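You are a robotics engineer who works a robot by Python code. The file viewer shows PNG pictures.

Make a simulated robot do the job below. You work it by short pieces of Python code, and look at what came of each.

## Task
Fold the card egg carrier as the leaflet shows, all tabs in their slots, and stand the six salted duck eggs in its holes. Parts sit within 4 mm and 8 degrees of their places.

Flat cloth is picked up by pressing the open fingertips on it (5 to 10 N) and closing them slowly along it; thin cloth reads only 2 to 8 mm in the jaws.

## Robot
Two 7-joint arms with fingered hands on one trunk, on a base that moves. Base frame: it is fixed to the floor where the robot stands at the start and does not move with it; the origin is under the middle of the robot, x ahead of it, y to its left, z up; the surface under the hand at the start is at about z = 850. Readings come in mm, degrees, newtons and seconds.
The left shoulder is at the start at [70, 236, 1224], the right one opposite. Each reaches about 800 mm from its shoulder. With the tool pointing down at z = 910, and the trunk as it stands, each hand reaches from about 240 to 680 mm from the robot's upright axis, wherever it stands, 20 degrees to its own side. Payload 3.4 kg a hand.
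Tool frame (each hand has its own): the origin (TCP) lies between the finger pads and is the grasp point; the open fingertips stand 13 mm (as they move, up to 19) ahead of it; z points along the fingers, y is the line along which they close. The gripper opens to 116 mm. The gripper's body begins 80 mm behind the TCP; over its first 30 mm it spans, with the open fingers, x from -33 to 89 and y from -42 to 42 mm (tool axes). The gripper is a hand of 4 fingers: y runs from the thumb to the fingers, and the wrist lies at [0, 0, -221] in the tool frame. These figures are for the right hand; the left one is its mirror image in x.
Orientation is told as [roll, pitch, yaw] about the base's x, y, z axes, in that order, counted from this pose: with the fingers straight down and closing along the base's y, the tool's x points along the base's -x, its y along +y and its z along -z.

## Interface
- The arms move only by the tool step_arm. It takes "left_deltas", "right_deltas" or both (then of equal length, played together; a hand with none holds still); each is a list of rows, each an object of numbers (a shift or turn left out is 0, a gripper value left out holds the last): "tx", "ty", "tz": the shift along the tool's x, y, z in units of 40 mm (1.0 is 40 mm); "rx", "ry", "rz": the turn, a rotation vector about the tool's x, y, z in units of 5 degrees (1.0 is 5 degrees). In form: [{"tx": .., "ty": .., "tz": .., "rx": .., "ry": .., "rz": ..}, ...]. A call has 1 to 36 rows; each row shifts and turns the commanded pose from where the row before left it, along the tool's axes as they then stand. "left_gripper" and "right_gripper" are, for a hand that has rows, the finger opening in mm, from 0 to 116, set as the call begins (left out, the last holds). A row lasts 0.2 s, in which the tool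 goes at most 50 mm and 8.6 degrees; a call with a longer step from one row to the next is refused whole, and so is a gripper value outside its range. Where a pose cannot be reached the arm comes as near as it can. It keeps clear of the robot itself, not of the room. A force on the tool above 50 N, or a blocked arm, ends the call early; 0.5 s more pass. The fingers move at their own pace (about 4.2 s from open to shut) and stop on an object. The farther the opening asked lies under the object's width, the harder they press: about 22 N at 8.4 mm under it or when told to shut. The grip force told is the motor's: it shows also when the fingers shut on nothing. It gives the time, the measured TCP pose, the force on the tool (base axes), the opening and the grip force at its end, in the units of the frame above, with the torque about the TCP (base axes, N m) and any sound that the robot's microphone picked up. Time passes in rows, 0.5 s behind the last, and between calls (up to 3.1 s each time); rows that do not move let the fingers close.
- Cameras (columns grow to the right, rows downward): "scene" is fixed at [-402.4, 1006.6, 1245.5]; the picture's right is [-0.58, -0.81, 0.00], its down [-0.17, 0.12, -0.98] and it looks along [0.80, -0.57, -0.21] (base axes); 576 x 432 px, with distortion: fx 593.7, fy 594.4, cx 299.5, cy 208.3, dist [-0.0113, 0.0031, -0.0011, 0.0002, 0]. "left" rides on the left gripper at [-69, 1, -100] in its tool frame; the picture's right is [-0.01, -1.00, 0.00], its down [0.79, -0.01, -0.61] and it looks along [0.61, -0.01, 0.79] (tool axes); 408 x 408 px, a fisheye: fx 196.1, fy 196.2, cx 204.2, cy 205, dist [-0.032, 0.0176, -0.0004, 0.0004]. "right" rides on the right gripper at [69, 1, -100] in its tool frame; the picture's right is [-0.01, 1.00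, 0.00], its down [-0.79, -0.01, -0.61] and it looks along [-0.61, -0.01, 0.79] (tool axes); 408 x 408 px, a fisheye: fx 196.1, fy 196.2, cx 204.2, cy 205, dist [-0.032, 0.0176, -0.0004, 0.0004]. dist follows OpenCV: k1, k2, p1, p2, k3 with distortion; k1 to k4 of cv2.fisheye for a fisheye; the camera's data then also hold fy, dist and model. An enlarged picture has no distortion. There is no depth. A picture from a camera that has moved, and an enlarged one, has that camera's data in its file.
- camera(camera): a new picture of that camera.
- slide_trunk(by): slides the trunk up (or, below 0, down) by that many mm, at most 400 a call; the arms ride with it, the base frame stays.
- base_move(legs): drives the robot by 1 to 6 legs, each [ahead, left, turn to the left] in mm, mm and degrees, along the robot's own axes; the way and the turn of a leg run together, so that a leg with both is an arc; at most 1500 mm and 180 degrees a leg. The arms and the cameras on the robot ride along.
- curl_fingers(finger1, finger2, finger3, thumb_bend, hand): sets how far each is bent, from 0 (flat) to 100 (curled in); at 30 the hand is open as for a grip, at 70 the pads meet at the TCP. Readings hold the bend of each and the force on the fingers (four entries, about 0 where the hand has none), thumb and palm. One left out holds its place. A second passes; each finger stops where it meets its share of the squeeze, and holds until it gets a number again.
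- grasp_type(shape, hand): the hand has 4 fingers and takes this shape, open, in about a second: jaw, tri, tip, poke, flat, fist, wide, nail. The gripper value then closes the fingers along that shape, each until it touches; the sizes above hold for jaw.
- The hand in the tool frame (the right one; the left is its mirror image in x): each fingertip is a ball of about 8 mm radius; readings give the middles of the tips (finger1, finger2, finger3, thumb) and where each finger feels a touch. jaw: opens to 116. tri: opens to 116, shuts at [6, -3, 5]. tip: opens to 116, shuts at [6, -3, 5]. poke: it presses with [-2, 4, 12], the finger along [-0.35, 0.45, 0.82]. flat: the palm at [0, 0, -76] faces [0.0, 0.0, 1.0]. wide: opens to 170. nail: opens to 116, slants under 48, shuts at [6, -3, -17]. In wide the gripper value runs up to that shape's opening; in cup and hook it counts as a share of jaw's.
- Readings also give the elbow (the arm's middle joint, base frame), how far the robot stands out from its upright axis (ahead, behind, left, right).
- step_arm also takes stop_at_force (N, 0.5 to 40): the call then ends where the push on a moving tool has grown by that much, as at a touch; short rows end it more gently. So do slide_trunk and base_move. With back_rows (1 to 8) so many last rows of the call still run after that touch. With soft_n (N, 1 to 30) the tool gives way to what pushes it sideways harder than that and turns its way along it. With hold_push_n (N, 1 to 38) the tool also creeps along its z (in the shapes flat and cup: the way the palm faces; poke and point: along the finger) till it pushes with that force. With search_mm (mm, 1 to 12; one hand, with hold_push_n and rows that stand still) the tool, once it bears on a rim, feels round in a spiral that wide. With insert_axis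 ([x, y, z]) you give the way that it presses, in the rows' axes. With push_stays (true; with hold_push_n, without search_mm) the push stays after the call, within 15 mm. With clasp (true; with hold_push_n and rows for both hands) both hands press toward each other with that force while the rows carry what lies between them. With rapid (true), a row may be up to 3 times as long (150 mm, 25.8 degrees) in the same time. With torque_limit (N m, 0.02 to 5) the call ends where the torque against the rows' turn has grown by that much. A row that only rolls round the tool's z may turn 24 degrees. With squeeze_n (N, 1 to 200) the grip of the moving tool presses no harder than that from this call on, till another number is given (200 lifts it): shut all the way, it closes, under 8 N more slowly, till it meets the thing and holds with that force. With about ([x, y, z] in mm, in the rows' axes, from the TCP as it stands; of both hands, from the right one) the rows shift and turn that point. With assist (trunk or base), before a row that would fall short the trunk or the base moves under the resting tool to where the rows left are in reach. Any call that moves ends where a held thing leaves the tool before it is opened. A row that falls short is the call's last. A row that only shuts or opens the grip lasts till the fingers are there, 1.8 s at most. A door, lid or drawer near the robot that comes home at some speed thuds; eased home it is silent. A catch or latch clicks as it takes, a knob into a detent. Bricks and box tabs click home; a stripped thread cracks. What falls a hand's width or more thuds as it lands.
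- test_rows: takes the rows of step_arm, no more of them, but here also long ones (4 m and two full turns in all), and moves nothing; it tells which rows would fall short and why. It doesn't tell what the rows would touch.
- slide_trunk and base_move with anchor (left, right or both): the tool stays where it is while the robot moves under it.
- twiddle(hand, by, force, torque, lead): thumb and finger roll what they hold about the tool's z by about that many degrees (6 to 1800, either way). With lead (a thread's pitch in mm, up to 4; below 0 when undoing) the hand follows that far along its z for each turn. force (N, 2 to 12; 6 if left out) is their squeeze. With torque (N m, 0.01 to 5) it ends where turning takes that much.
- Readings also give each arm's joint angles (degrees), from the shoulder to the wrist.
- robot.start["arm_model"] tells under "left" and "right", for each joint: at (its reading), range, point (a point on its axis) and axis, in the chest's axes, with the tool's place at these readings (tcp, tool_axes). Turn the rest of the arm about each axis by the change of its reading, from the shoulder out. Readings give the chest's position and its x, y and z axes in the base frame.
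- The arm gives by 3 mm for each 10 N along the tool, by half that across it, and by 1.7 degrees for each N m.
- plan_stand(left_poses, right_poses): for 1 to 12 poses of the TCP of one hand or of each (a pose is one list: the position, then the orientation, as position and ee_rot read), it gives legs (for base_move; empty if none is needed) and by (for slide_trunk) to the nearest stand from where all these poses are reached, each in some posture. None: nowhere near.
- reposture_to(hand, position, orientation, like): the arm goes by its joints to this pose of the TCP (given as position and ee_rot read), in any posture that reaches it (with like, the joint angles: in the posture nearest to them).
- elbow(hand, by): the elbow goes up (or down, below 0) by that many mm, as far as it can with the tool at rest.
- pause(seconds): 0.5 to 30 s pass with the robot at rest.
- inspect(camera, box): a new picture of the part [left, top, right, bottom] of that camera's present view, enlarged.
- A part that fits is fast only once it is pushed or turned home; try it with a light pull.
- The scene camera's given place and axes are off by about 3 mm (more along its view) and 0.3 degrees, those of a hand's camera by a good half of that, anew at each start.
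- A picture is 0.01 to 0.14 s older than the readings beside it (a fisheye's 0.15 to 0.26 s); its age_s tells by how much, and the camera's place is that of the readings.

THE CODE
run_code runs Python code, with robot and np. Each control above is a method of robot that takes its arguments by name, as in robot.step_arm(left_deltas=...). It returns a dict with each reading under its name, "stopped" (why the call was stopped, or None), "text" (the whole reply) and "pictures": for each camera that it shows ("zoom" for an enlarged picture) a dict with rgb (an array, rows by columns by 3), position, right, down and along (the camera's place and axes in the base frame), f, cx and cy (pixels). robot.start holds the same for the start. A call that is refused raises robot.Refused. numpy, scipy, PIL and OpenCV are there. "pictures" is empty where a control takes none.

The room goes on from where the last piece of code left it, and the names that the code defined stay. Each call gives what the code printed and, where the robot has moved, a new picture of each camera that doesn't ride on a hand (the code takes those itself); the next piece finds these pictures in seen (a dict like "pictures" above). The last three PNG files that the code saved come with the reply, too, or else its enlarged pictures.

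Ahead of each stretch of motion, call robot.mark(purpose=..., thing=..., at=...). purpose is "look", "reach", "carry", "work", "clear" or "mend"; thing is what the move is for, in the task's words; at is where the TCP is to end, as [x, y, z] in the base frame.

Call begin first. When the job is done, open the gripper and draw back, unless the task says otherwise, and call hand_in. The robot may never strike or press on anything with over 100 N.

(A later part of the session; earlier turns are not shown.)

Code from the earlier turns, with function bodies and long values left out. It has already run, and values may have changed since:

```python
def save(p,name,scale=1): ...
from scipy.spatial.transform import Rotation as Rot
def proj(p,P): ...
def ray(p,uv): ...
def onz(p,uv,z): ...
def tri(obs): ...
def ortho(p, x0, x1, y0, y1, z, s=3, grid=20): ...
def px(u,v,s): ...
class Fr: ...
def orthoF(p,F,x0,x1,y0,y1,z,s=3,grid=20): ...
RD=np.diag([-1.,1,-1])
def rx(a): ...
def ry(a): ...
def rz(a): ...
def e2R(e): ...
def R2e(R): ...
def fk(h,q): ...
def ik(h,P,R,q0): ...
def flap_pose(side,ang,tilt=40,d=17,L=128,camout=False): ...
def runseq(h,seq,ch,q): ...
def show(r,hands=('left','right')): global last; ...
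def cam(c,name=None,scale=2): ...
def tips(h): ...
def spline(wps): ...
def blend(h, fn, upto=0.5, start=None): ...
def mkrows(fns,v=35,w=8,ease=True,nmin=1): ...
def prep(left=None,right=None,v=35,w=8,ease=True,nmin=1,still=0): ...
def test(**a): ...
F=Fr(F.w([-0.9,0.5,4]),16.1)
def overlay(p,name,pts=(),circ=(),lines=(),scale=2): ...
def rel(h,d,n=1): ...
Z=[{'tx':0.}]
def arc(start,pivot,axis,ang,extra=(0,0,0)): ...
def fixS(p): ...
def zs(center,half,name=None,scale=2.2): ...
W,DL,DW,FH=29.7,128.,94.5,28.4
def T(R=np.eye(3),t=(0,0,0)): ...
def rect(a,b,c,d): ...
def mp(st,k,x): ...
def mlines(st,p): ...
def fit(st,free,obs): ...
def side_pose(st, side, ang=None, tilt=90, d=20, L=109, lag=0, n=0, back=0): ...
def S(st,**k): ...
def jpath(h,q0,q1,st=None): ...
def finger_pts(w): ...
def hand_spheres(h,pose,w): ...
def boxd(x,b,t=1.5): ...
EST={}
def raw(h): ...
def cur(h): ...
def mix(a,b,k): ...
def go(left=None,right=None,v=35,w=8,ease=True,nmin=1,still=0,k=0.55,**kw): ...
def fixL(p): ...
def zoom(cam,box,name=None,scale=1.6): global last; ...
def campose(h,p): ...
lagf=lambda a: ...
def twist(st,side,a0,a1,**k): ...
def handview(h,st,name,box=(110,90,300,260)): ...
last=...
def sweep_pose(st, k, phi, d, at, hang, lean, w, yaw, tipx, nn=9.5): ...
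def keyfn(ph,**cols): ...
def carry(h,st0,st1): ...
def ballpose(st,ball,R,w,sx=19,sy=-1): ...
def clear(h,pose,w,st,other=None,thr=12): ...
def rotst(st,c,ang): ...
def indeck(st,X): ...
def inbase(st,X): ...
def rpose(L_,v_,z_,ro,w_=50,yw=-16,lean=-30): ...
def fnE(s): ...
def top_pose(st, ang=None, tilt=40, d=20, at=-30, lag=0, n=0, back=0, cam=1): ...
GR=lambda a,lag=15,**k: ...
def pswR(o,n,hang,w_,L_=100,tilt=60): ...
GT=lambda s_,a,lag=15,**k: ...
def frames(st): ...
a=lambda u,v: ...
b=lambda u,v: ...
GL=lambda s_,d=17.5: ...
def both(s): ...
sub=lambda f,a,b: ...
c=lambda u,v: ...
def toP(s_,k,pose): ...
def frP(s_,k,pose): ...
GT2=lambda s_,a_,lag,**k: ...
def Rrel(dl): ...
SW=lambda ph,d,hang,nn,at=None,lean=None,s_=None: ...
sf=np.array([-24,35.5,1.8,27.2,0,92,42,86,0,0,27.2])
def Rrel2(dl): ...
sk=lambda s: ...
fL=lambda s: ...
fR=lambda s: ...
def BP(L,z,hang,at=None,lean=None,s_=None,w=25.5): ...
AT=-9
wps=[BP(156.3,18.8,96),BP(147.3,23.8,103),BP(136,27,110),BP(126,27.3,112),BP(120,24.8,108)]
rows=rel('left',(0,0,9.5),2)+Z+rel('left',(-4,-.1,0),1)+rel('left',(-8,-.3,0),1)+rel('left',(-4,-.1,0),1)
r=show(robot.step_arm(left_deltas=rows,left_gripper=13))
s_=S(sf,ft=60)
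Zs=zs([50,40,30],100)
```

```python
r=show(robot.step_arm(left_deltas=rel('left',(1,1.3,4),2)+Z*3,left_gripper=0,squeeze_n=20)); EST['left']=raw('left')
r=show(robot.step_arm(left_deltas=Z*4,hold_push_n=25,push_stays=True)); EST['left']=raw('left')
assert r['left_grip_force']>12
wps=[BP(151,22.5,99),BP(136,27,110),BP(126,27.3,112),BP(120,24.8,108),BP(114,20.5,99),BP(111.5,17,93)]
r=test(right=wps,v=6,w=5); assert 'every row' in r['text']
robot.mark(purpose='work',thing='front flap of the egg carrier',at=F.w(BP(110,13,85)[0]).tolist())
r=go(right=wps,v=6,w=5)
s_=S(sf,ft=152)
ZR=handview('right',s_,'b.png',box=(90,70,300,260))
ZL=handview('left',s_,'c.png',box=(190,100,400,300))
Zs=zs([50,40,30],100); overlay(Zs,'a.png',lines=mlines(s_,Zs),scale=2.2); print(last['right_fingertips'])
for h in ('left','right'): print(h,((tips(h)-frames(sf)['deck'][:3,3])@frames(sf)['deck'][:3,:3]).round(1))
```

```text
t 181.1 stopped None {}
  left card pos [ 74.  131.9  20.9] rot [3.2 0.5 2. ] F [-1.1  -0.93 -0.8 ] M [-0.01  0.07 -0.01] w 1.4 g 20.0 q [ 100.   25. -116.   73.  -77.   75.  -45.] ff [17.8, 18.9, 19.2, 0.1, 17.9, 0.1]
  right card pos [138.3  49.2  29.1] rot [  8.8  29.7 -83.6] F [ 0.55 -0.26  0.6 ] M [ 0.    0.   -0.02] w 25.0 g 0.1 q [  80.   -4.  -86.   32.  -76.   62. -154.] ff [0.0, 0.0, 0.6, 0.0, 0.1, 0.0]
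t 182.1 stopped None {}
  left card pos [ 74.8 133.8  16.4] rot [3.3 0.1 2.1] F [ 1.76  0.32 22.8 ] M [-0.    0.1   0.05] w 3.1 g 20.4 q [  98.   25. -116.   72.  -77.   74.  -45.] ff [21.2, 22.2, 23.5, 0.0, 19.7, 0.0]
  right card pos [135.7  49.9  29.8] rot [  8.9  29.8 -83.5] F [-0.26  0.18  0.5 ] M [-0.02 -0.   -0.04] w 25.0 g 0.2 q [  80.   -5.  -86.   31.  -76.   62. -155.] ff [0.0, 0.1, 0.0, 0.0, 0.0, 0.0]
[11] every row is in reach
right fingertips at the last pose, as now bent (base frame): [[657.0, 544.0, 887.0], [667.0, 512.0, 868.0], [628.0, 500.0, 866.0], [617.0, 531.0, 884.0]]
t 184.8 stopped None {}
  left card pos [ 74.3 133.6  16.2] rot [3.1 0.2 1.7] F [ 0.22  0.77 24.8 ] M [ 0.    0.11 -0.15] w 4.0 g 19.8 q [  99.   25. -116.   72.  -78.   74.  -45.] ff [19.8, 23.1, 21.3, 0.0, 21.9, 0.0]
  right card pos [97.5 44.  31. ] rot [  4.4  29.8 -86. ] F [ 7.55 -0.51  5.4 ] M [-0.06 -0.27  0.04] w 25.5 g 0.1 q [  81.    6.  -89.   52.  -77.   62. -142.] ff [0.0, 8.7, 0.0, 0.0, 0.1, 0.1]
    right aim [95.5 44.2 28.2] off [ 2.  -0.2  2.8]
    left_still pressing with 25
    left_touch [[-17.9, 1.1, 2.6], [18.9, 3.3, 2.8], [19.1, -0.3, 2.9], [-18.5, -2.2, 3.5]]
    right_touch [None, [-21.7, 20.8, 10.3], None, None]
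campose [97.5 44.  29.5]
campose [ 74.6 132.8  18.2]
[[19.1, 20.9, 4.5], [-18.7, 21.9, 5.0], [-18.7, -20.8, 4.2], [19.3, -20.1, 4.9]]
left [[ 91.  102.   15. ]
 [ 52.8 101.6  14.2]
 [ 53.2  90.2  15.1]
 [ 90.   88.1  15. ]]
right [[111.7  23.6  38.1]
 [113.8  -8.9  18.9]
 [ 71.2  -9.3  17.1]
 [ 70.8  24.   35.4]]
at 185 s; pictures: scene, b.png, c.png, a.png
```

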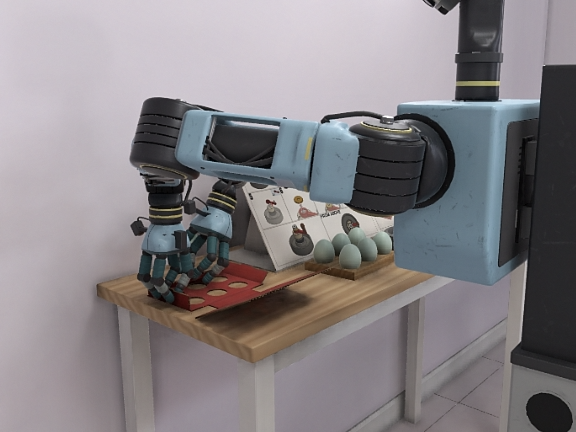

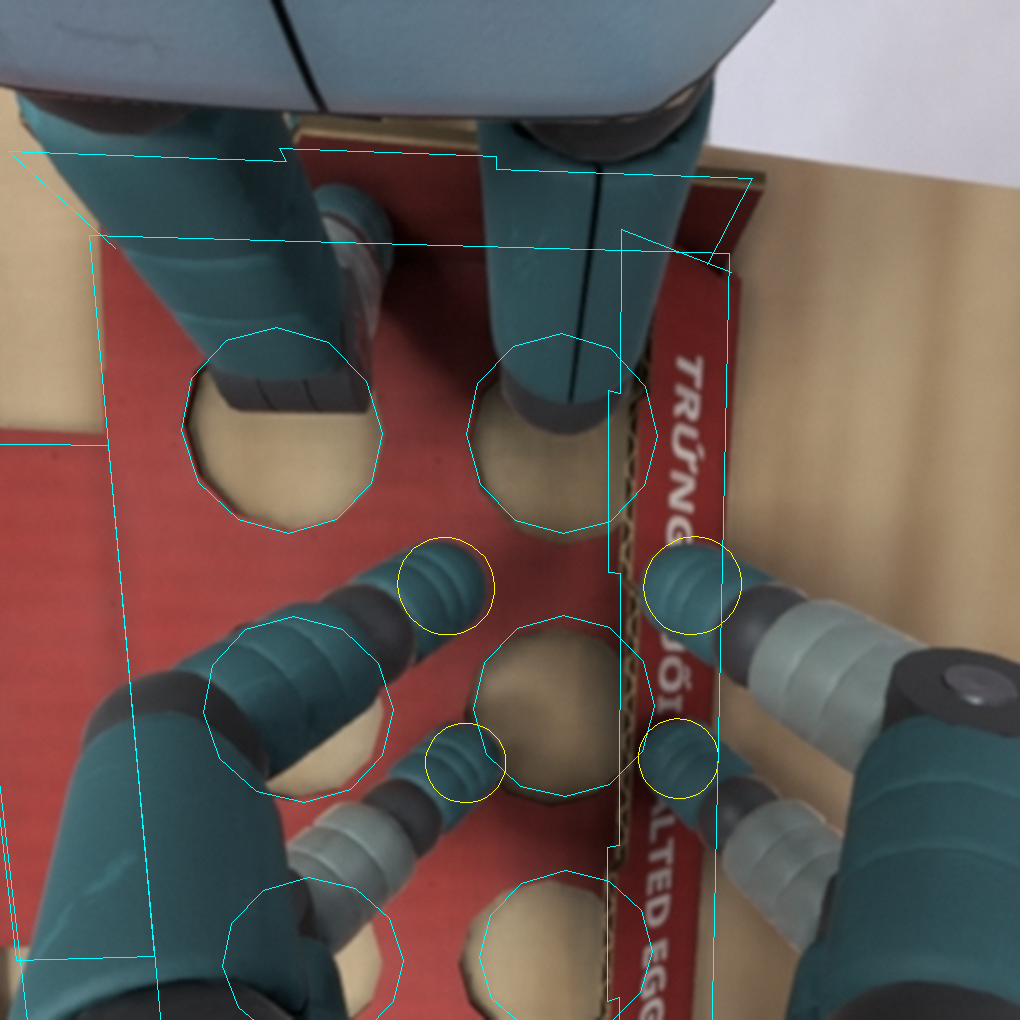

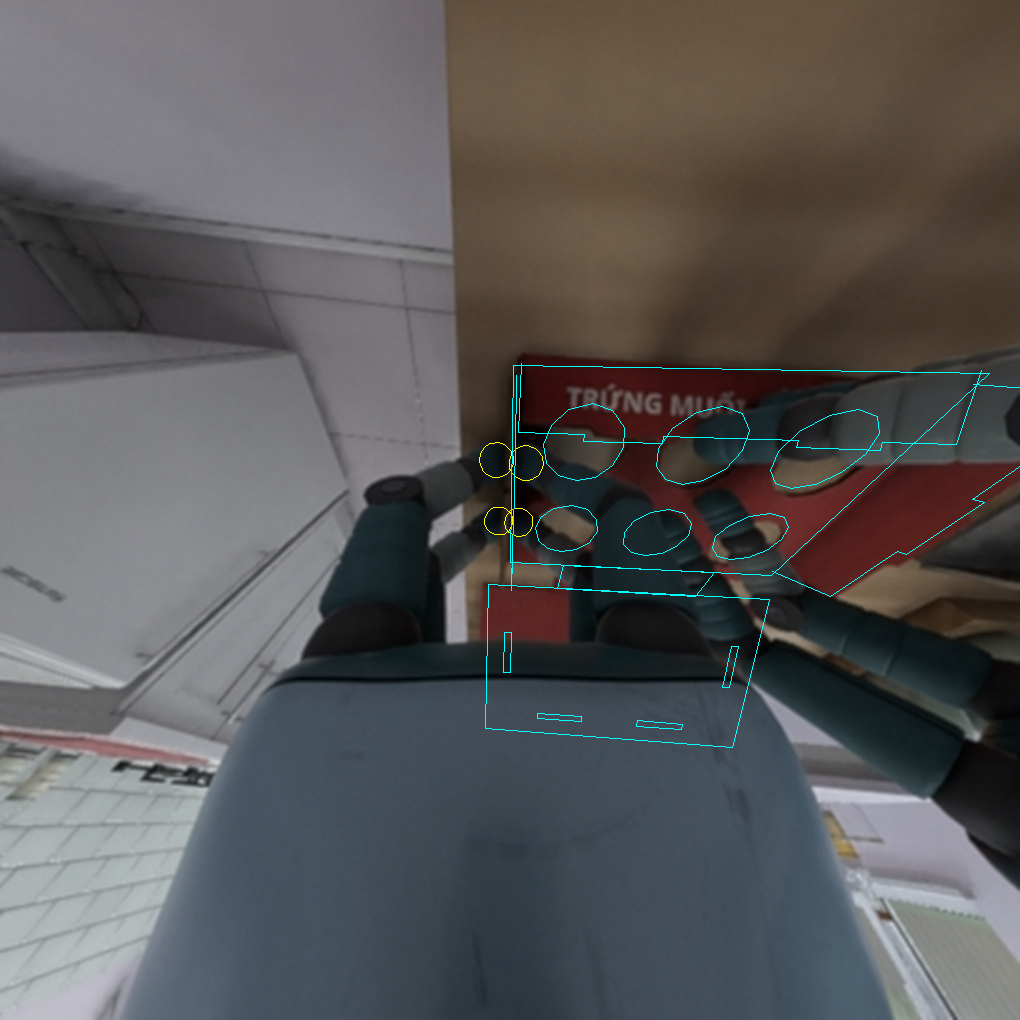

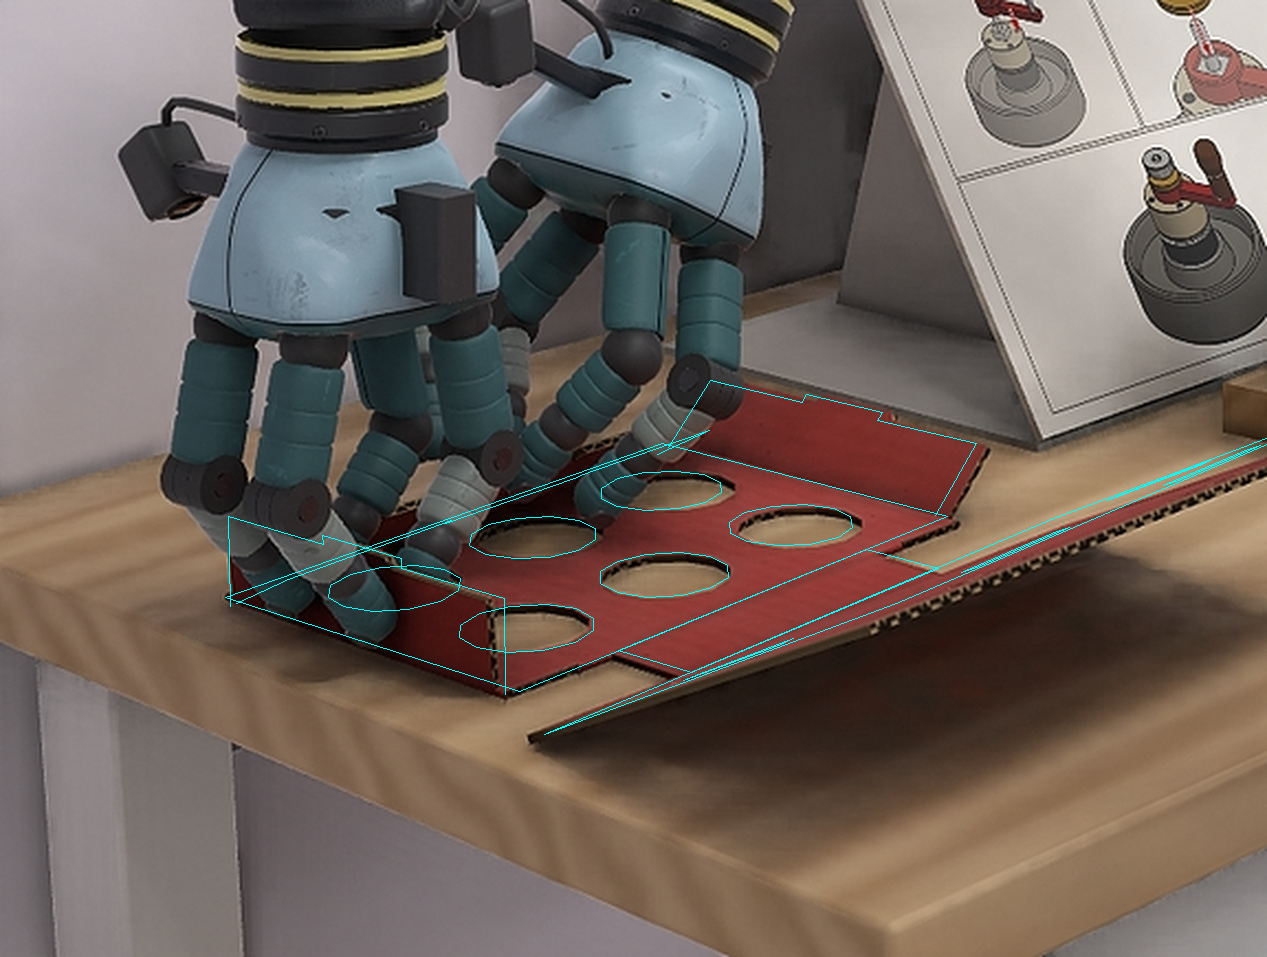

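```python
wps=[BP(110.5,13,85)]
r=test(right=wps,v=4,w=4); assert 'every row' in r['text']
r=go(right=wps,v=4,w=4)
ax=(cur('right')[1].T@np.array([0,0,-1.])).tolist()
r=show(robot.step_arm(right_deltas=Z*5,hold_push_n=18,insert_axis=ax)); EST['right']=raw('right'); print(r.get('right_touch'))
s_=S(sf,ft=174,dy=0.3,du=-25.5,dv=37.5)
ZR=handview('right',s_,'b.png',box=(90,70,300,260))
ZL=handview('left',s_,'c.png',box=(190,100,400,300))
Zs=zs([80,10,15],60); overlay(Zs,'a.png',lines=mlines(s_,Zs),scale=2.2); print(last['right_fingertips'])
for h in ('left','right'): print(h,((tips(h)-frames(sf)['deck'][:3,3])@frames(sf)['deck'][:3,:3]).round(1))
```

```text
[4] every row is in reach
right fingertips at the last pose, as now bent (base frame): [[658.0, 544.0, 881.0], [667.0, 513.0, 861.0], [626.0, 499.0, 866.0], [618.0, 532.0, 884.0]]
t 186.2 stopped None {}
  left card pos [ 73.8 131.7  16.4] rot [3.2 0.2 1.4] F [-1.54  1.17 23.4 ] M [ 0.02  0.08 -0.22] w 4.6 g 19.7 q [  98.   25. -116.   72.  -78.   74.  -46.] ff [19.0, 23.8, 19.6, 0.0, 22.7, 0.0]
  right card pos [98.7 44.  29.7] rot [ -5.3  29.7 -90.7] F [ 9.16 -1.08 10.4 ] M [-0.15 -0.38  0.13] w 25.1 g 0.0 q [  80.   -6.  -86.   28.  -71.   73. -152.] ff [0.0, 12.4, 0.0, 0.0, 0.1, 0.0]
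    right aim [96.5 44.2 27.1] off [ 2.2 -0.2  2.6]
    left_still pressing with 25
    left_touch [[-18.6, 0.7, 3.1], [18.7, 3.2, 3.5], [17.7, 0.1, 2.5], [-18.6, -2.9, 2.8]]
    right_touch [None, [-23.2, 19.7, 13.9], None, None]
t 187.8 stopped None {}
  left card pos [ 73.7 131.7  16.4] rot [3.2 0.2 1.4] F [-0.56  2.03 24.1 ] M [-0.01  0.12 -0.22] w 4.6 g 19.7 q [  98.   25. -116.   72.  -78.   74.  -46.] ff [19.0, 24.0, 19.5, 0.0, 22.5, 0.1]
  right card pos [98.6 42.9 28.2] rot [ -5.1  29.5 -90.6] F [ 7.8  -1.83 16.5 ] M [-0.22 -0.49  0.08] w 24.7 g 0.1 q [  80.   -6.  -86.   27.  -71.   72. -152.] ff [0.0, 17.1, 0.1, 0.1, 0.0, 0.0]
[None, [-23.1, 18.5, 12.9], None, None]
campose [97.  45.  25.3]
campose [ 75.6 133.3  16.3]
[[19.1, 20.9, 4.5], [-19.2, 17.6, 4.5], [-18.7, -20.8, 4.2], [19.3, -20.1, 4.9]]
left [[ 90.9  99.6  14.9]
 [ 52.5 102.8  13.9]
 [ 52.9  89.6  15.1]
 [ 89.7  87.4  15. ]]
right [[114.3  22.4  33.6]
 [109.6 -10.9  15. ]
 [ 71.3 -10.7  18.5]
 [ 73.4  22.7  36.5]]
at 188 s; pictures: scene, b.png, c.png, a.png
```

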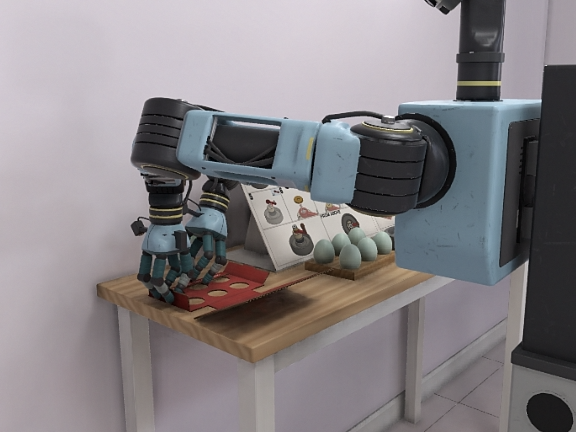

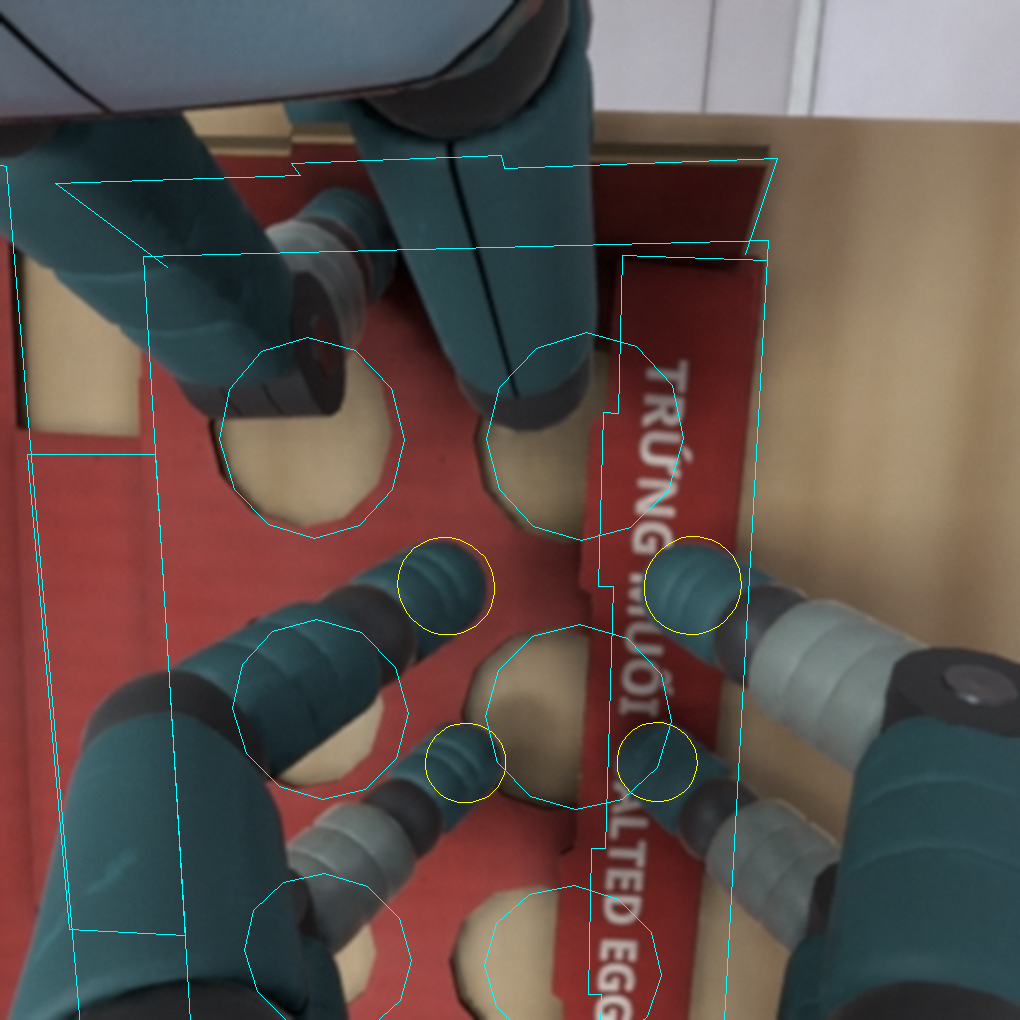

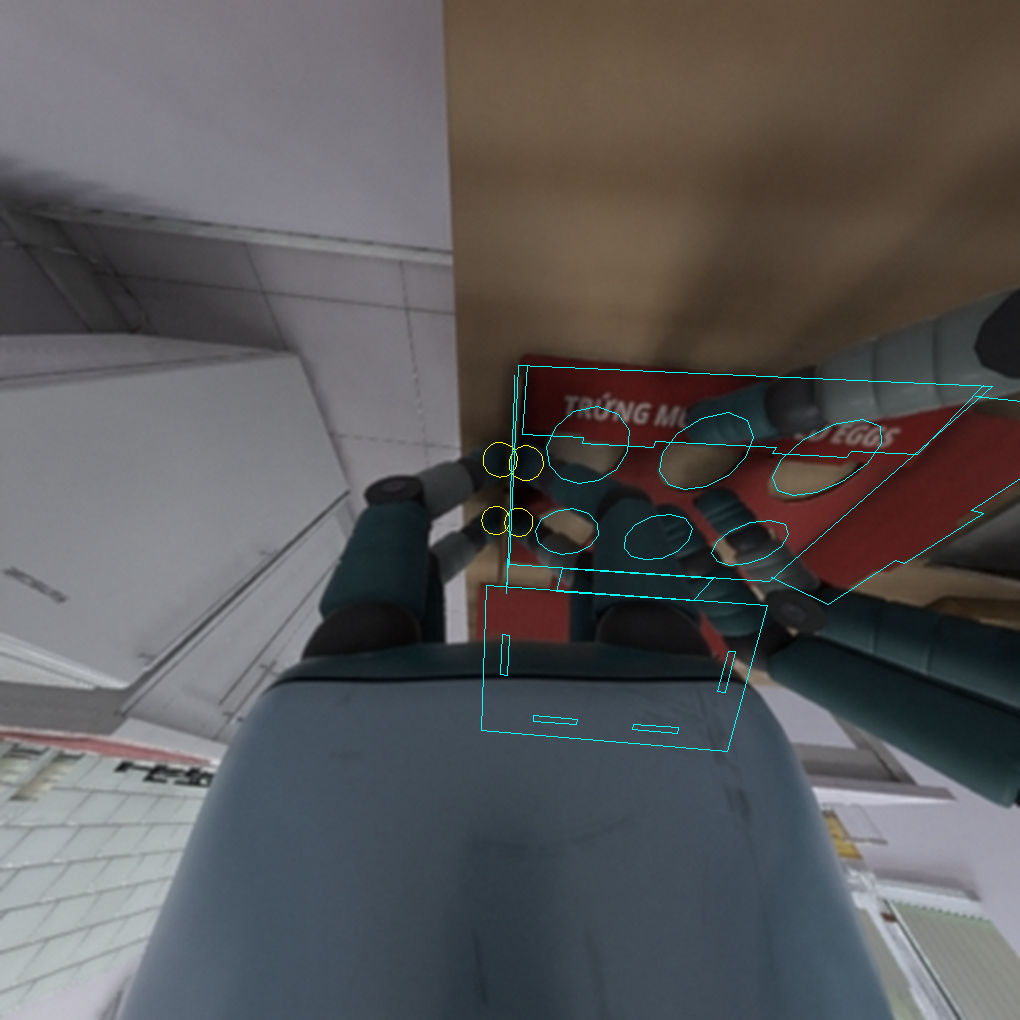

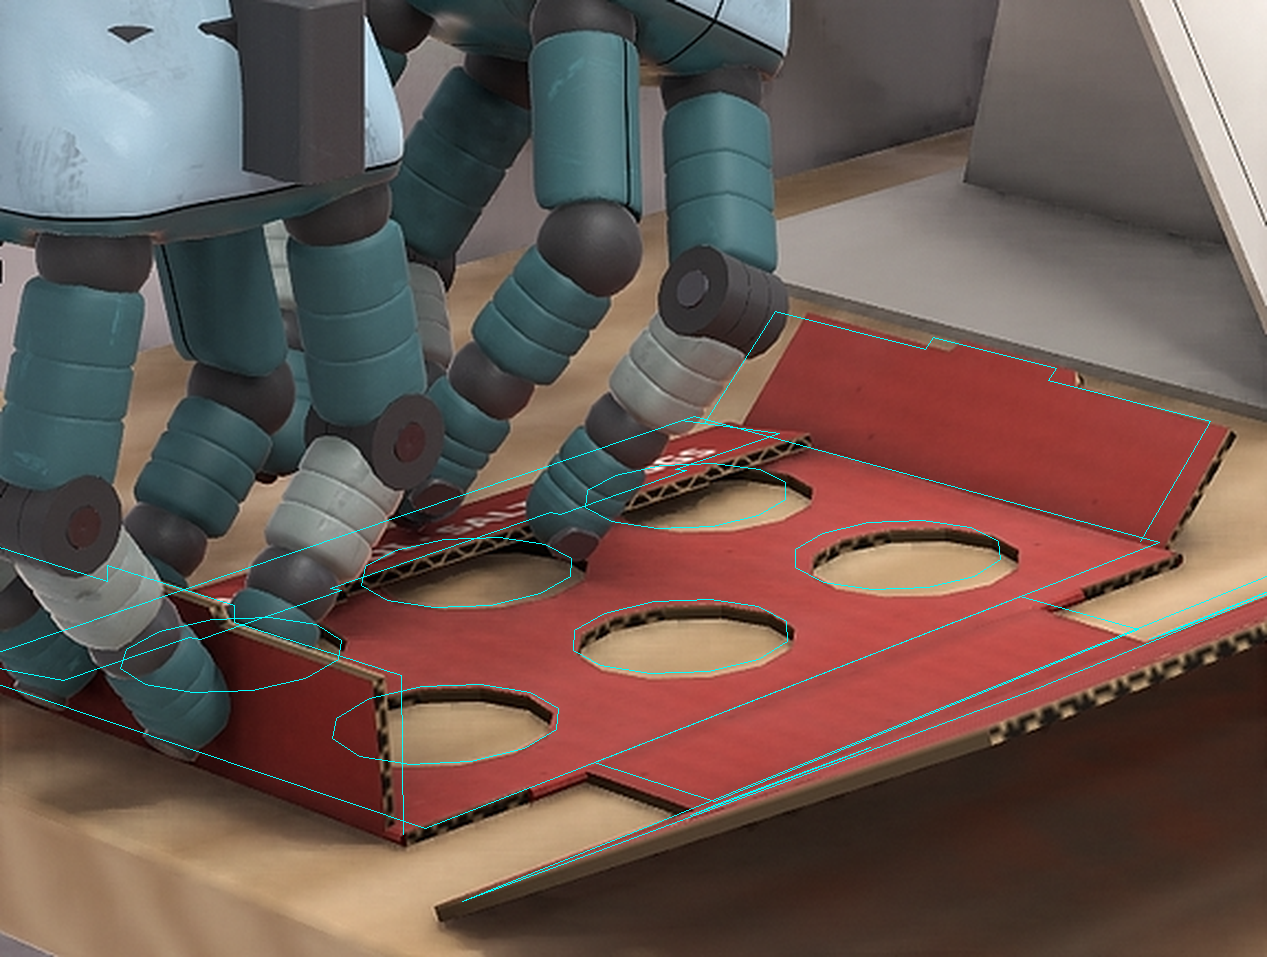

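```python
obs=[(ZR,'deck',(0,55,1.5),c(139,437)),(ZR,'ft',(28.4,-28,-1.5),c(576,850)),(ZR,'ft',(28.4,28,-1.5),c(593,594)),(ZR,'ft',(28.4,91,-1.5),c(615,262)),(ZR,'fl',(124,28.4,1.5),c(768,156)),
(Zs,'base',(0,112.5,1.5),a(440,906)),(Zs,'base',(-146,112.5,1.5),a(992,729)),(Zs,'fr',(4,-28.4,1.5),a(1227,427)),(Zs,'fr',(124,-28.4,1.5),a(809,315)),(Zs,'fl',(4,28.4,0),a(381,677)),(Zs,'wall',(29.7,55,1.5),a(589,772)),(Zs,'wall',(29.7,-55,1.5),a(1044,607)),(Zs,'deck',(35,0,1.5),a(686,638)),(Zs,'deck',(35,-58,1.5),a(915,560)),(Zs,'ft',(28.4,-91,-1.5),a(808,433)),
(ZL,'ft',(28.4,-91,-1.5),c(922,456)),(ZL,'fr',(4,-28.4,1.5),c(824,603))]
s7=fit(s_,[0,1,2,3,5,6,7,10],obs)
sf=np.array([s7[0],s7[1],s7[2],s7[10],0,88,s7[6],91,0,0,s7[10]])
def BR(o,z,hang,at=61,lean=20,s_=None,w=25.5):
    s_=sf if s_ is None else s_; R=frames(s_)['deck'][:3,:3]@rx(-(hang-90))@ry(-lean)@rz(180)@RD
    return mp(s_,'deck',(at,-DW-o,z))-R@np.array([-19,w/2+8,5.]),R
oL=hand_spheres('left',cur('left'),.5)
comp=np.array([2,0,6.5])
up=lambda p,d=comp:(p[0]+d,p[1])
pm=(mp(sf,'deck',(108,-45,62)),rz(sf[2]-135)@RD); pm=(pm[0],Rot.from_rotvec(np.radians([16,-12,0])).as_matrix()@pm[1])
wps=[BP(113,19,88),BP(119,25.5,93),BP(128,30,96),BP(137,33,97),BP(140,47,98),pm,BR(30,42,95),BR(35,22,96)]
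f=spline([cur('right')]+wps)
for s in np.linspace(.3,1,15): print(round(s,2),f(s)[0].round(1),R2e(f(s)[1]).round(),clear('right',f(s),25.5,sf,oL,thr=16))
p=BR(0,30,112); print(clear('right',p,25.5,S(sf,fr=105),oL,thr=25))
test(right=[up(p) for p in wps],v=18,w=8)
```

```text
fit [-26.9  38.5  -0.8  25.7   0.   86.3  35.8 169.8   0.    0.   25.8] res mm [ 4.1  4.2  4.8  1.7  3.6 -0.1  2.6 -1.   2.5 -0.8  2.5 -0.6  4.5 -1.6
  0.7  1.4 -1.5  1.3  1.9  0.2  0.9 -1.4 -2.9 -1.4  0.2 -0.1 -1.3 -0.5
 -2.9 -1.6 -2.6  5.7 -1.6  1.4]
0.3 [120.   38.9  57.8] [  9.  29. -89.] {'ft': ('f20', 11.8)}
0.35 [119.1  33.6  58.8] [  7.  29. -94.] {'ft': ('f20', 11.3)}
0.4 [117.7  26.1  59.5] [   4.   27. -101.] {'ft': ('f20', 10.3)}
0.45 [116.   17.2  60. ] [   1.   26. -109.] {'ft': ('f20', 9.8)}
0.5 [114.1   7.8  60.3] [  -1.   24. -119.] {'ft': ('f20', 10.2)}
0.55 [112.   -1.4  60.5] [  -3.   21. -128.] {'ft': ('f20', 12.4)}
0.6 [109.8  -9.6  60.5] [  -3.   19. -138.] {}
0.65 [106.  -18.   60.3] [  -3.   18. -147.] {}
0.7 [100.6 -27.3  59.6] [  -2.   18. -156.] {}
0.75 [ 94.3 -36.8  58.6] [  -0.   18. -163.] {}
0.8 [ 88.1 -46.   57. ] [   2.   18. -170.] {}
0.85 [ 82.9 -54.5  54.9] [   3.   19. -175.] {}
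0.9 [ 79.4 -61.6  52.2] [   5.   20. -178.] {}
0.95 [ 78.4 -67.   47.8] [   6.   20. -179.] {'fr': ('f20', 13.5), 'leaflet': ('f14', 15.8)}
1.0 [ 78.4 -70.6  29.5] [   6.   20. -179.] {'deck': ('f30', 8.2), 'fr': ('f20', 1.9), 'table': ('f30', 11.2), 'leaflet': ('f14', 13.0)}
{'deck': ('f30', 5.0), 'fr': ('f20', -1.7), 'ft': ('th0', 21.3), 'table': ('f30', 8.0), 'hand': ('wrist', 8.7)}
[18] every row is in reach
right fingertips at the last pose, as now bent (base frame): [[680.0, 391.0, 884.0], [645.0, 383.0, 872.0], [635.0, 420.0, 868.0], [669.0, 431.0, 879.0]]
at 188 s; pictures: scene
```

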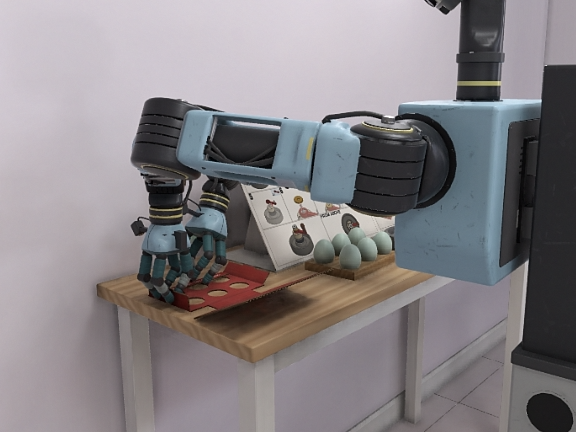

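```python
sf=S(sf,du=-28,dv=38.8,dy=-1.4,fr=39)
wps=[BP(116,19,88),BP(121,25.5,93),BP(130,30,96),BP(139,33.5,97),BP(141,47,98),pm,BR(30,43,95),BR(36,25,96)]
robot.mark(purpose='reach',thing='right flap of the egg carrier',at=F.w(wps[-1][0]).tolist())
r=go(right=[up(p) for p in wps],v=10,w=8)
s_=sf.copy()
ZR=handview('right',s_,'b.png',box=(90,70,300,260))
ZL=handview('left',s_,'c.png',box=(190,100,400,300))
Zs=zs([60,30,15],80); overlay(Zs,'a.png',lines=mlines(s_,Zs),scale=2.2); print(last['right_fingertips'])
for h in ('left','right'): print(h,((tips(h)-frames(sf)['deck'][:3,3])@frames(sf)['deck'][:3,:3]).round(1))
```

```text
t 192.6 stopped None {}
  left card pos [ 73.8 131.6  16.3] rot [3.2 0.2 1.4] F [-1.34  1.84 24.3 ] M [ 0.06  0.09 -0.24] w 4.6 g 20.5 q [  98.   25. -116.   72.  -78.   74.  -46.] ff [19.1, 23.9, 19.7, 0.0, 22.7, 0.0]
  right card pos [ 74.9 -70.4  30.7] rot [   6.2   18.8 -179.6] F [ 0.26 -0.91  0.9 ] M [ 0.03 -0.02 -0.03] w 24.8 g 0.1 q [  98.   12. -111.   81. -100.   71.  -17.] ff [0.0, 0.0, 0.0, 0.0, 0.0, 0.0]
    right aim [ 78.2 -72.5  39. ] off [-3.2  2.1 -8.3]
    left_still pressing with 25
    left_touch [[-18.0, 0.4, 3.9], [18.6, 2.7, 3.4], [17.5, -0.3, 3.1], [-18.6, -2.8, 2.7]]
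campose [ 74.9 -69.5  30.8]
campose [ 75.7 133.4  16.2]
[[19.1, 20.9, 4.5], [-19.7, 20.5, 4.6], [-18.7, -20.8, 4.2], [19.3, -20.1, 4.9]]
left [[ 89.1 102.5  14.9]
 [ 50.6 103.6  13.9]
 [ 51.7  90.5  15.1]
 [ 88.5  90.2  15. ]]
right [[  95.3 -127.3   36.3]
 [  58.6 -128.1   23.6]
 [  59.6  -86.9   20.1]
 [  95.8  -86.5   31.8]]
at 193 s; pictures: scene, b.png, c.png, a.png
```

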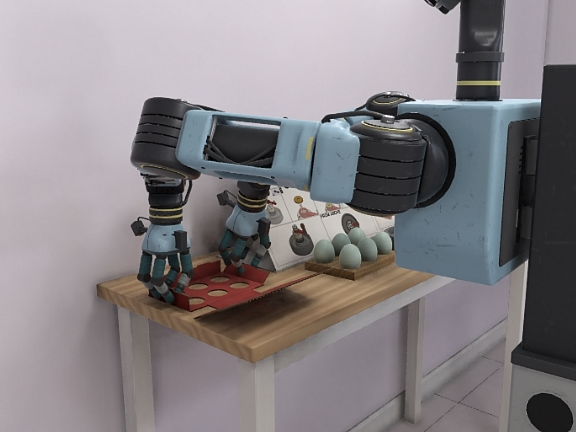

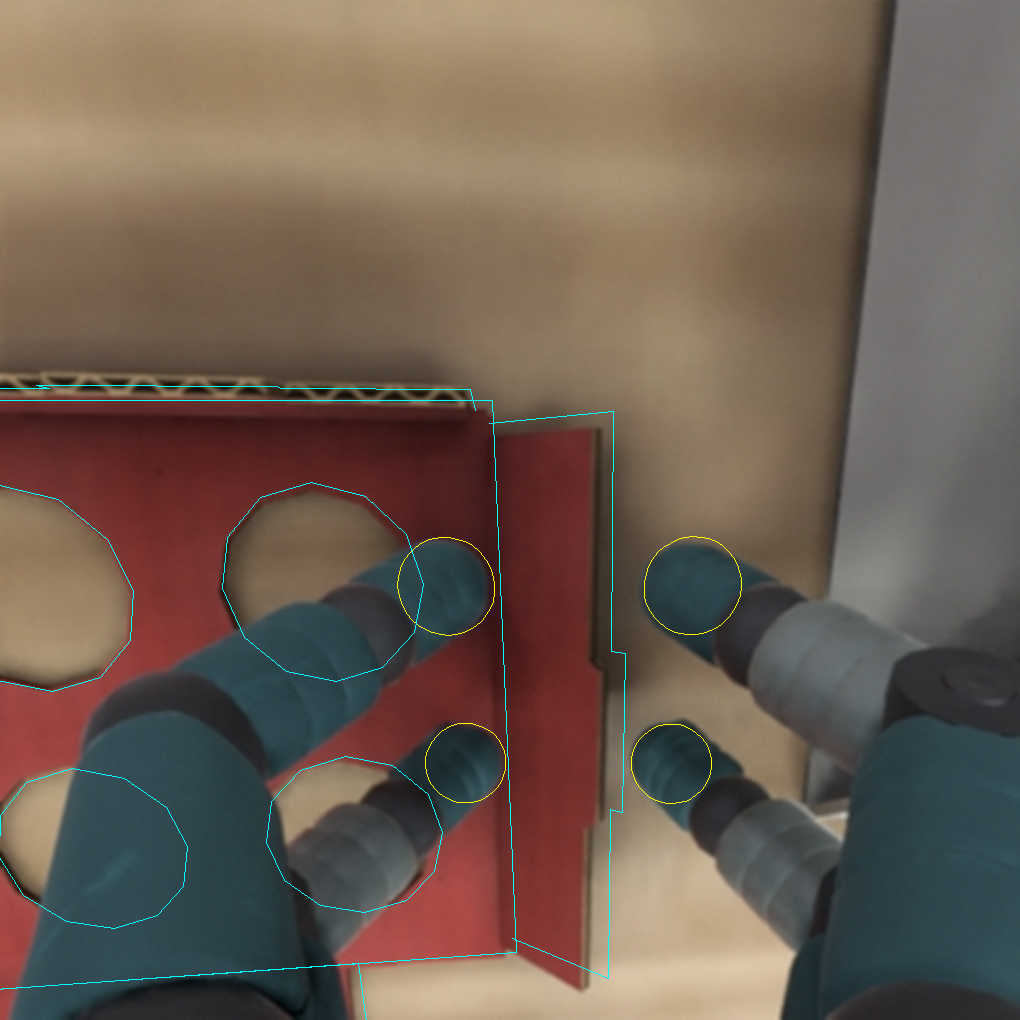

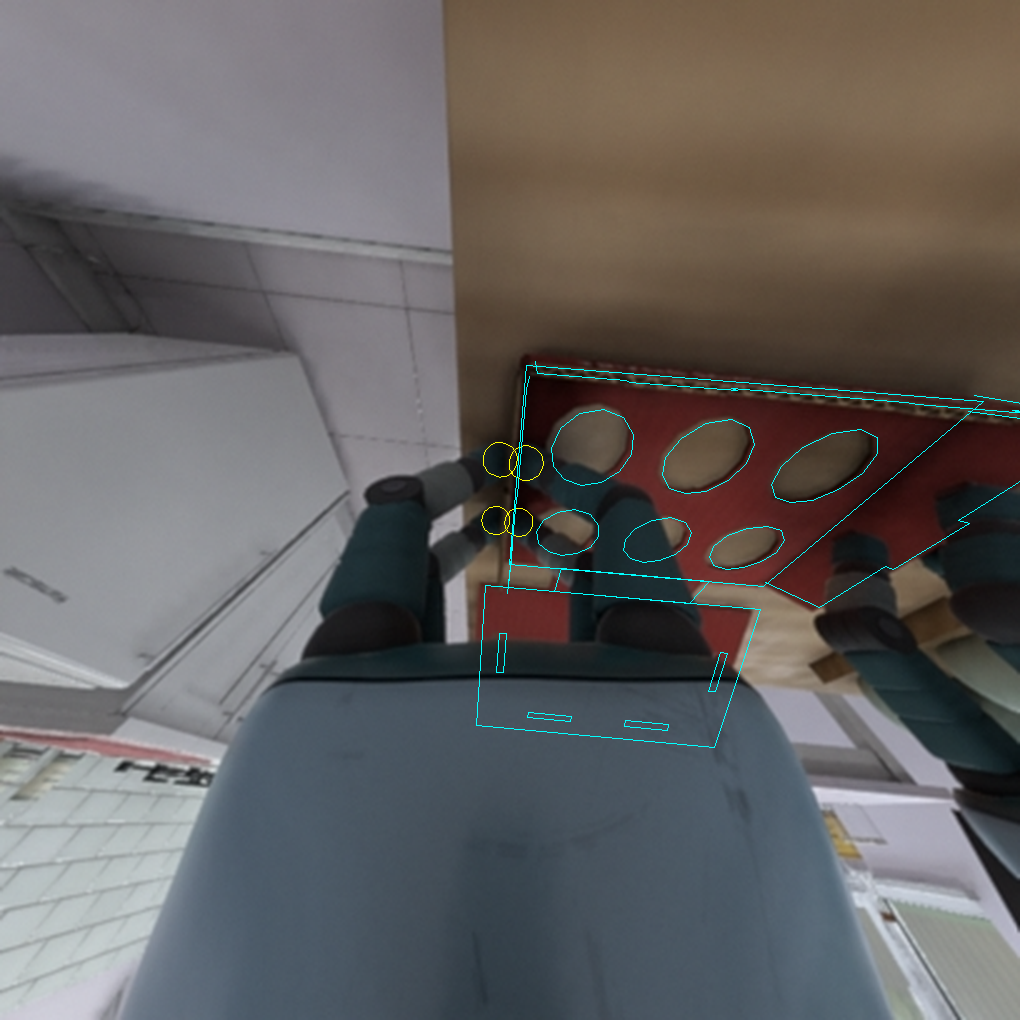

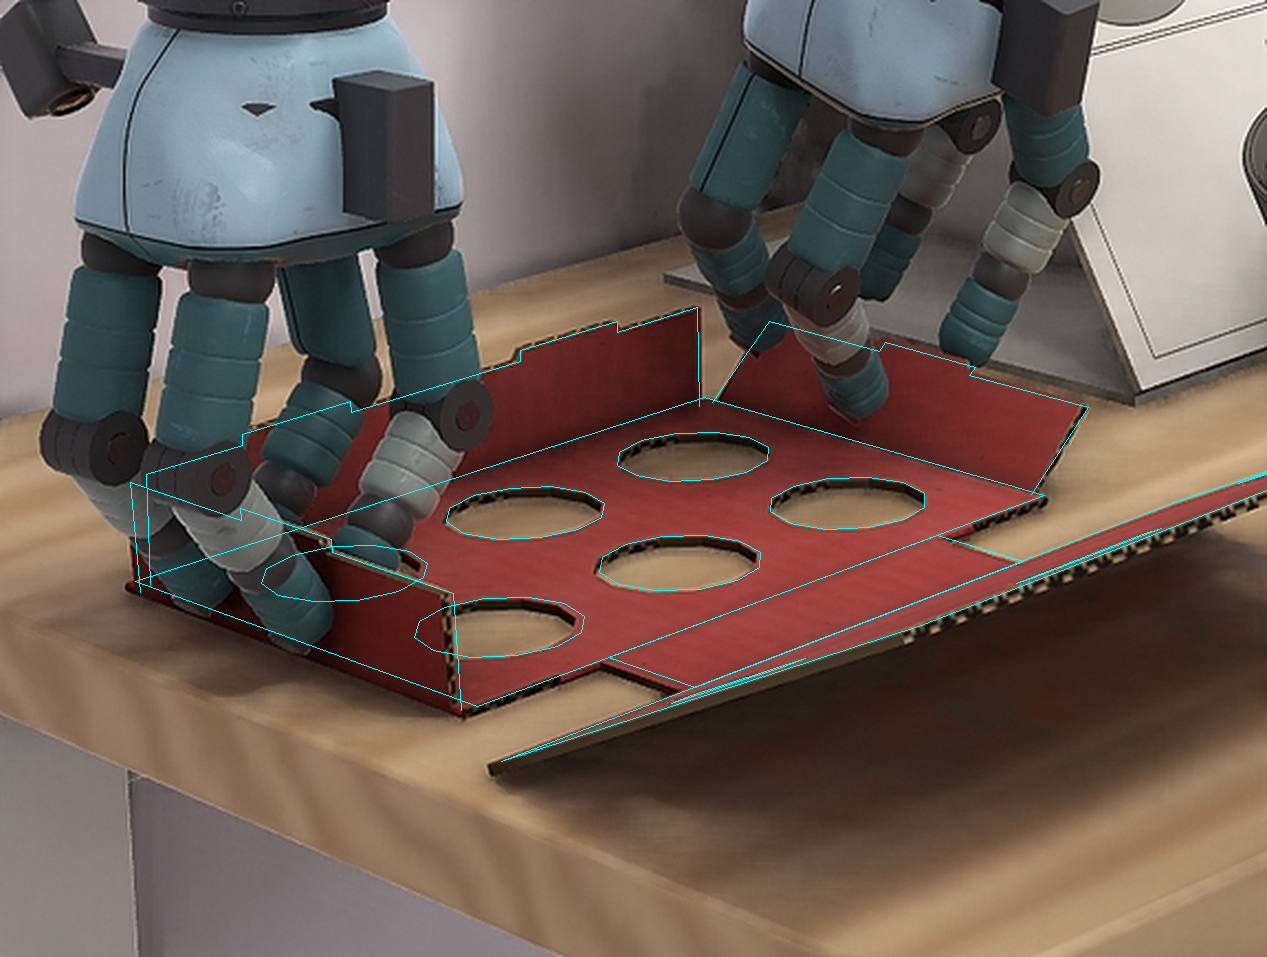

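```python
obs=[(ZR,'deck',(0,-55,1.5),c(353,967)),(ZR,'ft',(28.4,-91,1.5),c(466,405)),(ZR,'ft',(31.4,-28,-1.5),c(42,372)),(ZR,'ft',(31.4,-62,-1.5),c(263,378)),(ZR,'deck',(128,-94.5,1.5),c(490,410)),(ZR,'fr',(124,-28.4,1.5),c(594,427)),(ZR,'fr',(4,-28.4,1.5),c(582,991)),(ZR,'fr',(81,-31.4,1.5),c(601,671)),(ZR,'deck',(93,-58,1.5),c(321,585)),
(Zs,'base',(0,112.5,1.5),a(490,765)),(Zs,'base',(-146,112.5,1.5),a(904,635)),(Zs,'fr',(4,-28.4,1.5),a(1082,405)),(Zs,'fl',(4,28.4,0),a(445,595)),(Zs,'wall',(29.7,55,1.5),a(601,661)),(Zs,'wall',(29.7,-55,1.5),a(944,534)),(Zs,'deck',(35,0,1.5),a(677,563)),(Zs,'deck',(35,-58,1.5),a(848,502)),(Zs,'ft',(28.4,-91,1.5),a(700,307)),
(ZL,'fr',(4,-28.4,1.5),c(820,607)),(ZL,'deck',(93,-58,1.5),c(828,464)),(ZL,'deck',(93,58,1.5),c(592,446))]
s8=fit(sf,[0,1,2,3,5,6,7,10],obs)
s8r=fit(s8,[0,1,2,6,7,8],obs[:9])
print(cur('right')[0], campose('right',ZR)[0])
```

```text
fit [-26.5  40.1  -2.   25.3   0.   85.1  46.7  95.7   0.    0.   25.1] res mm [ 0.3 -1.5  1.1 -0.5 -1.8  0.3  2.2 -0.2  0.9 -2.7  1.5 -3.7  3.  -1.
  1.9 -2.8  0.4 -0.5 -0.2 -1.1  0.4 -0.1 -1.1 -1.1 -0.3 -0.7 -0.3 -1.1
 -3.   0.3 -0.6 -0.4 -1.1  0.   0.8  0.3 -1.7  4.5 -3.6  4.   0.2  1. ]
fit [-28.2  41.9  -2.3  25.3   0.   85.1  48.4  91.4  -2.1   0.   25.1] res mm [-0.8 -1.   0.2  0.  -1.4  0.1  1.9 -0.1  0.1  0.5 -0.4 -0.6  0.5  0.1
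 -0.1 -0.7  0.1  1.6]
[ 74.93 -70.37  30.7 ] [ 74.86 -69.45  30.81]
at 193 s; pictures: none, as the robot has not moved
```

```python
sf=S(sf,du=-27.7,dv=40.2,dy=-2.0,fr=47)
wps=[BR(30.5,19.5,96),BR(20,26.3,103,lean=22),BR(8,29.5,108,lean=24),BR(-2.5,30,110,lean=24),BR(-9.5,27,107,lean=24),BR(-15.5,22.5,99,lean=22),BR(-18,17.5,92),BR(-18.5,13.5,85)]
print([clear('right',p,25.5,sf,oL,thr=20).get('hand') for p in wps])
r=test(right=wps,v=6,w=5); assert 'every row' in r['text']
robot.mark(purpose='work',thing='right flap of the egg carrier',at=F.w(wps[-1][0]).tolist())
r=go(right=wps,v=6,w=5)
s_=S(sf,fr=168)
ZR=handview('right',s_,'b.png',box=(90,70,300,260))
Zs=zs([60,-20,15],50); overlay(Zs,'a.png',lines=mlines(s_,Zs),scale=2.2); print(last['right_fingertips'])
for h in ('right',): print(h,((tips(h)-frames(sf)['deck'][:3,3])@frames(sf)['deck'][:3,:3]).round(1))
```

```text
[None, None, None, None, None, None, None, None]
[15] every row is in reach
right fingertips at the last pose, as now bent (base frame): [[666.0, 436.0, 878.0], [632.0, 429.0, 864.0], [621.0, 469.0, 868.0], [656.0, 477.0, 880.0]]
t 196.1 stopped None {}
  left card pos [ 73.9 131.4  16.4] rot [3.2 0.2 1.5] F [ 0.2   2.13 23.8 ] M [ 0.03  0.1  -0.21] w 4.6 g 19.7 q [  98.   25. -116.   72.  -78.   74.  -46.] ff [19.0, 23.8, 19.6, 0.0, 22.5, 0.0]
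  right card pos [ 73.7 -20.3  26.7] rot [ -5.3  20.  176.3] F [ 0.53 -1.4   2.9 ] M [-0.11  0.03  0.06] w 24.0 g 0.0 q [  95.   11. -108.   81. -102.   64.  -12.] ff [0.1, 3.3, 0.0, 0.1, 0.0, 0.1]
    right aim [ 77.1 -19.8  25. ] off [-3.4 -0.5  1.7]
    left_still pressing with 25
    left_touch [[-17.7, -0.1, 3.3], [19.1, 3.2, 2.8], [18.1, -0.3, 2.5], [-19.2, -3.6, 2.7]]
    right_touch [None, [-22.7, 18.1, 13.3], None, None]
campose [ 74.2 -20.5  25.8]
[[19.1, 20.9, 4.5], [-19.3, 17.1, 3.7], [-18.7, -20.8, 4.2], [19.3, -20.1, 4.9]]
right [[ 94.8 -77.6  27.9]
 [ 58.4 -72.8  15.9]
 [ 59.1 -35.   18.9]
 [ 95.1 -36.8  31.2]]
at 196 s; pictures: scene, b.png, a.png
```

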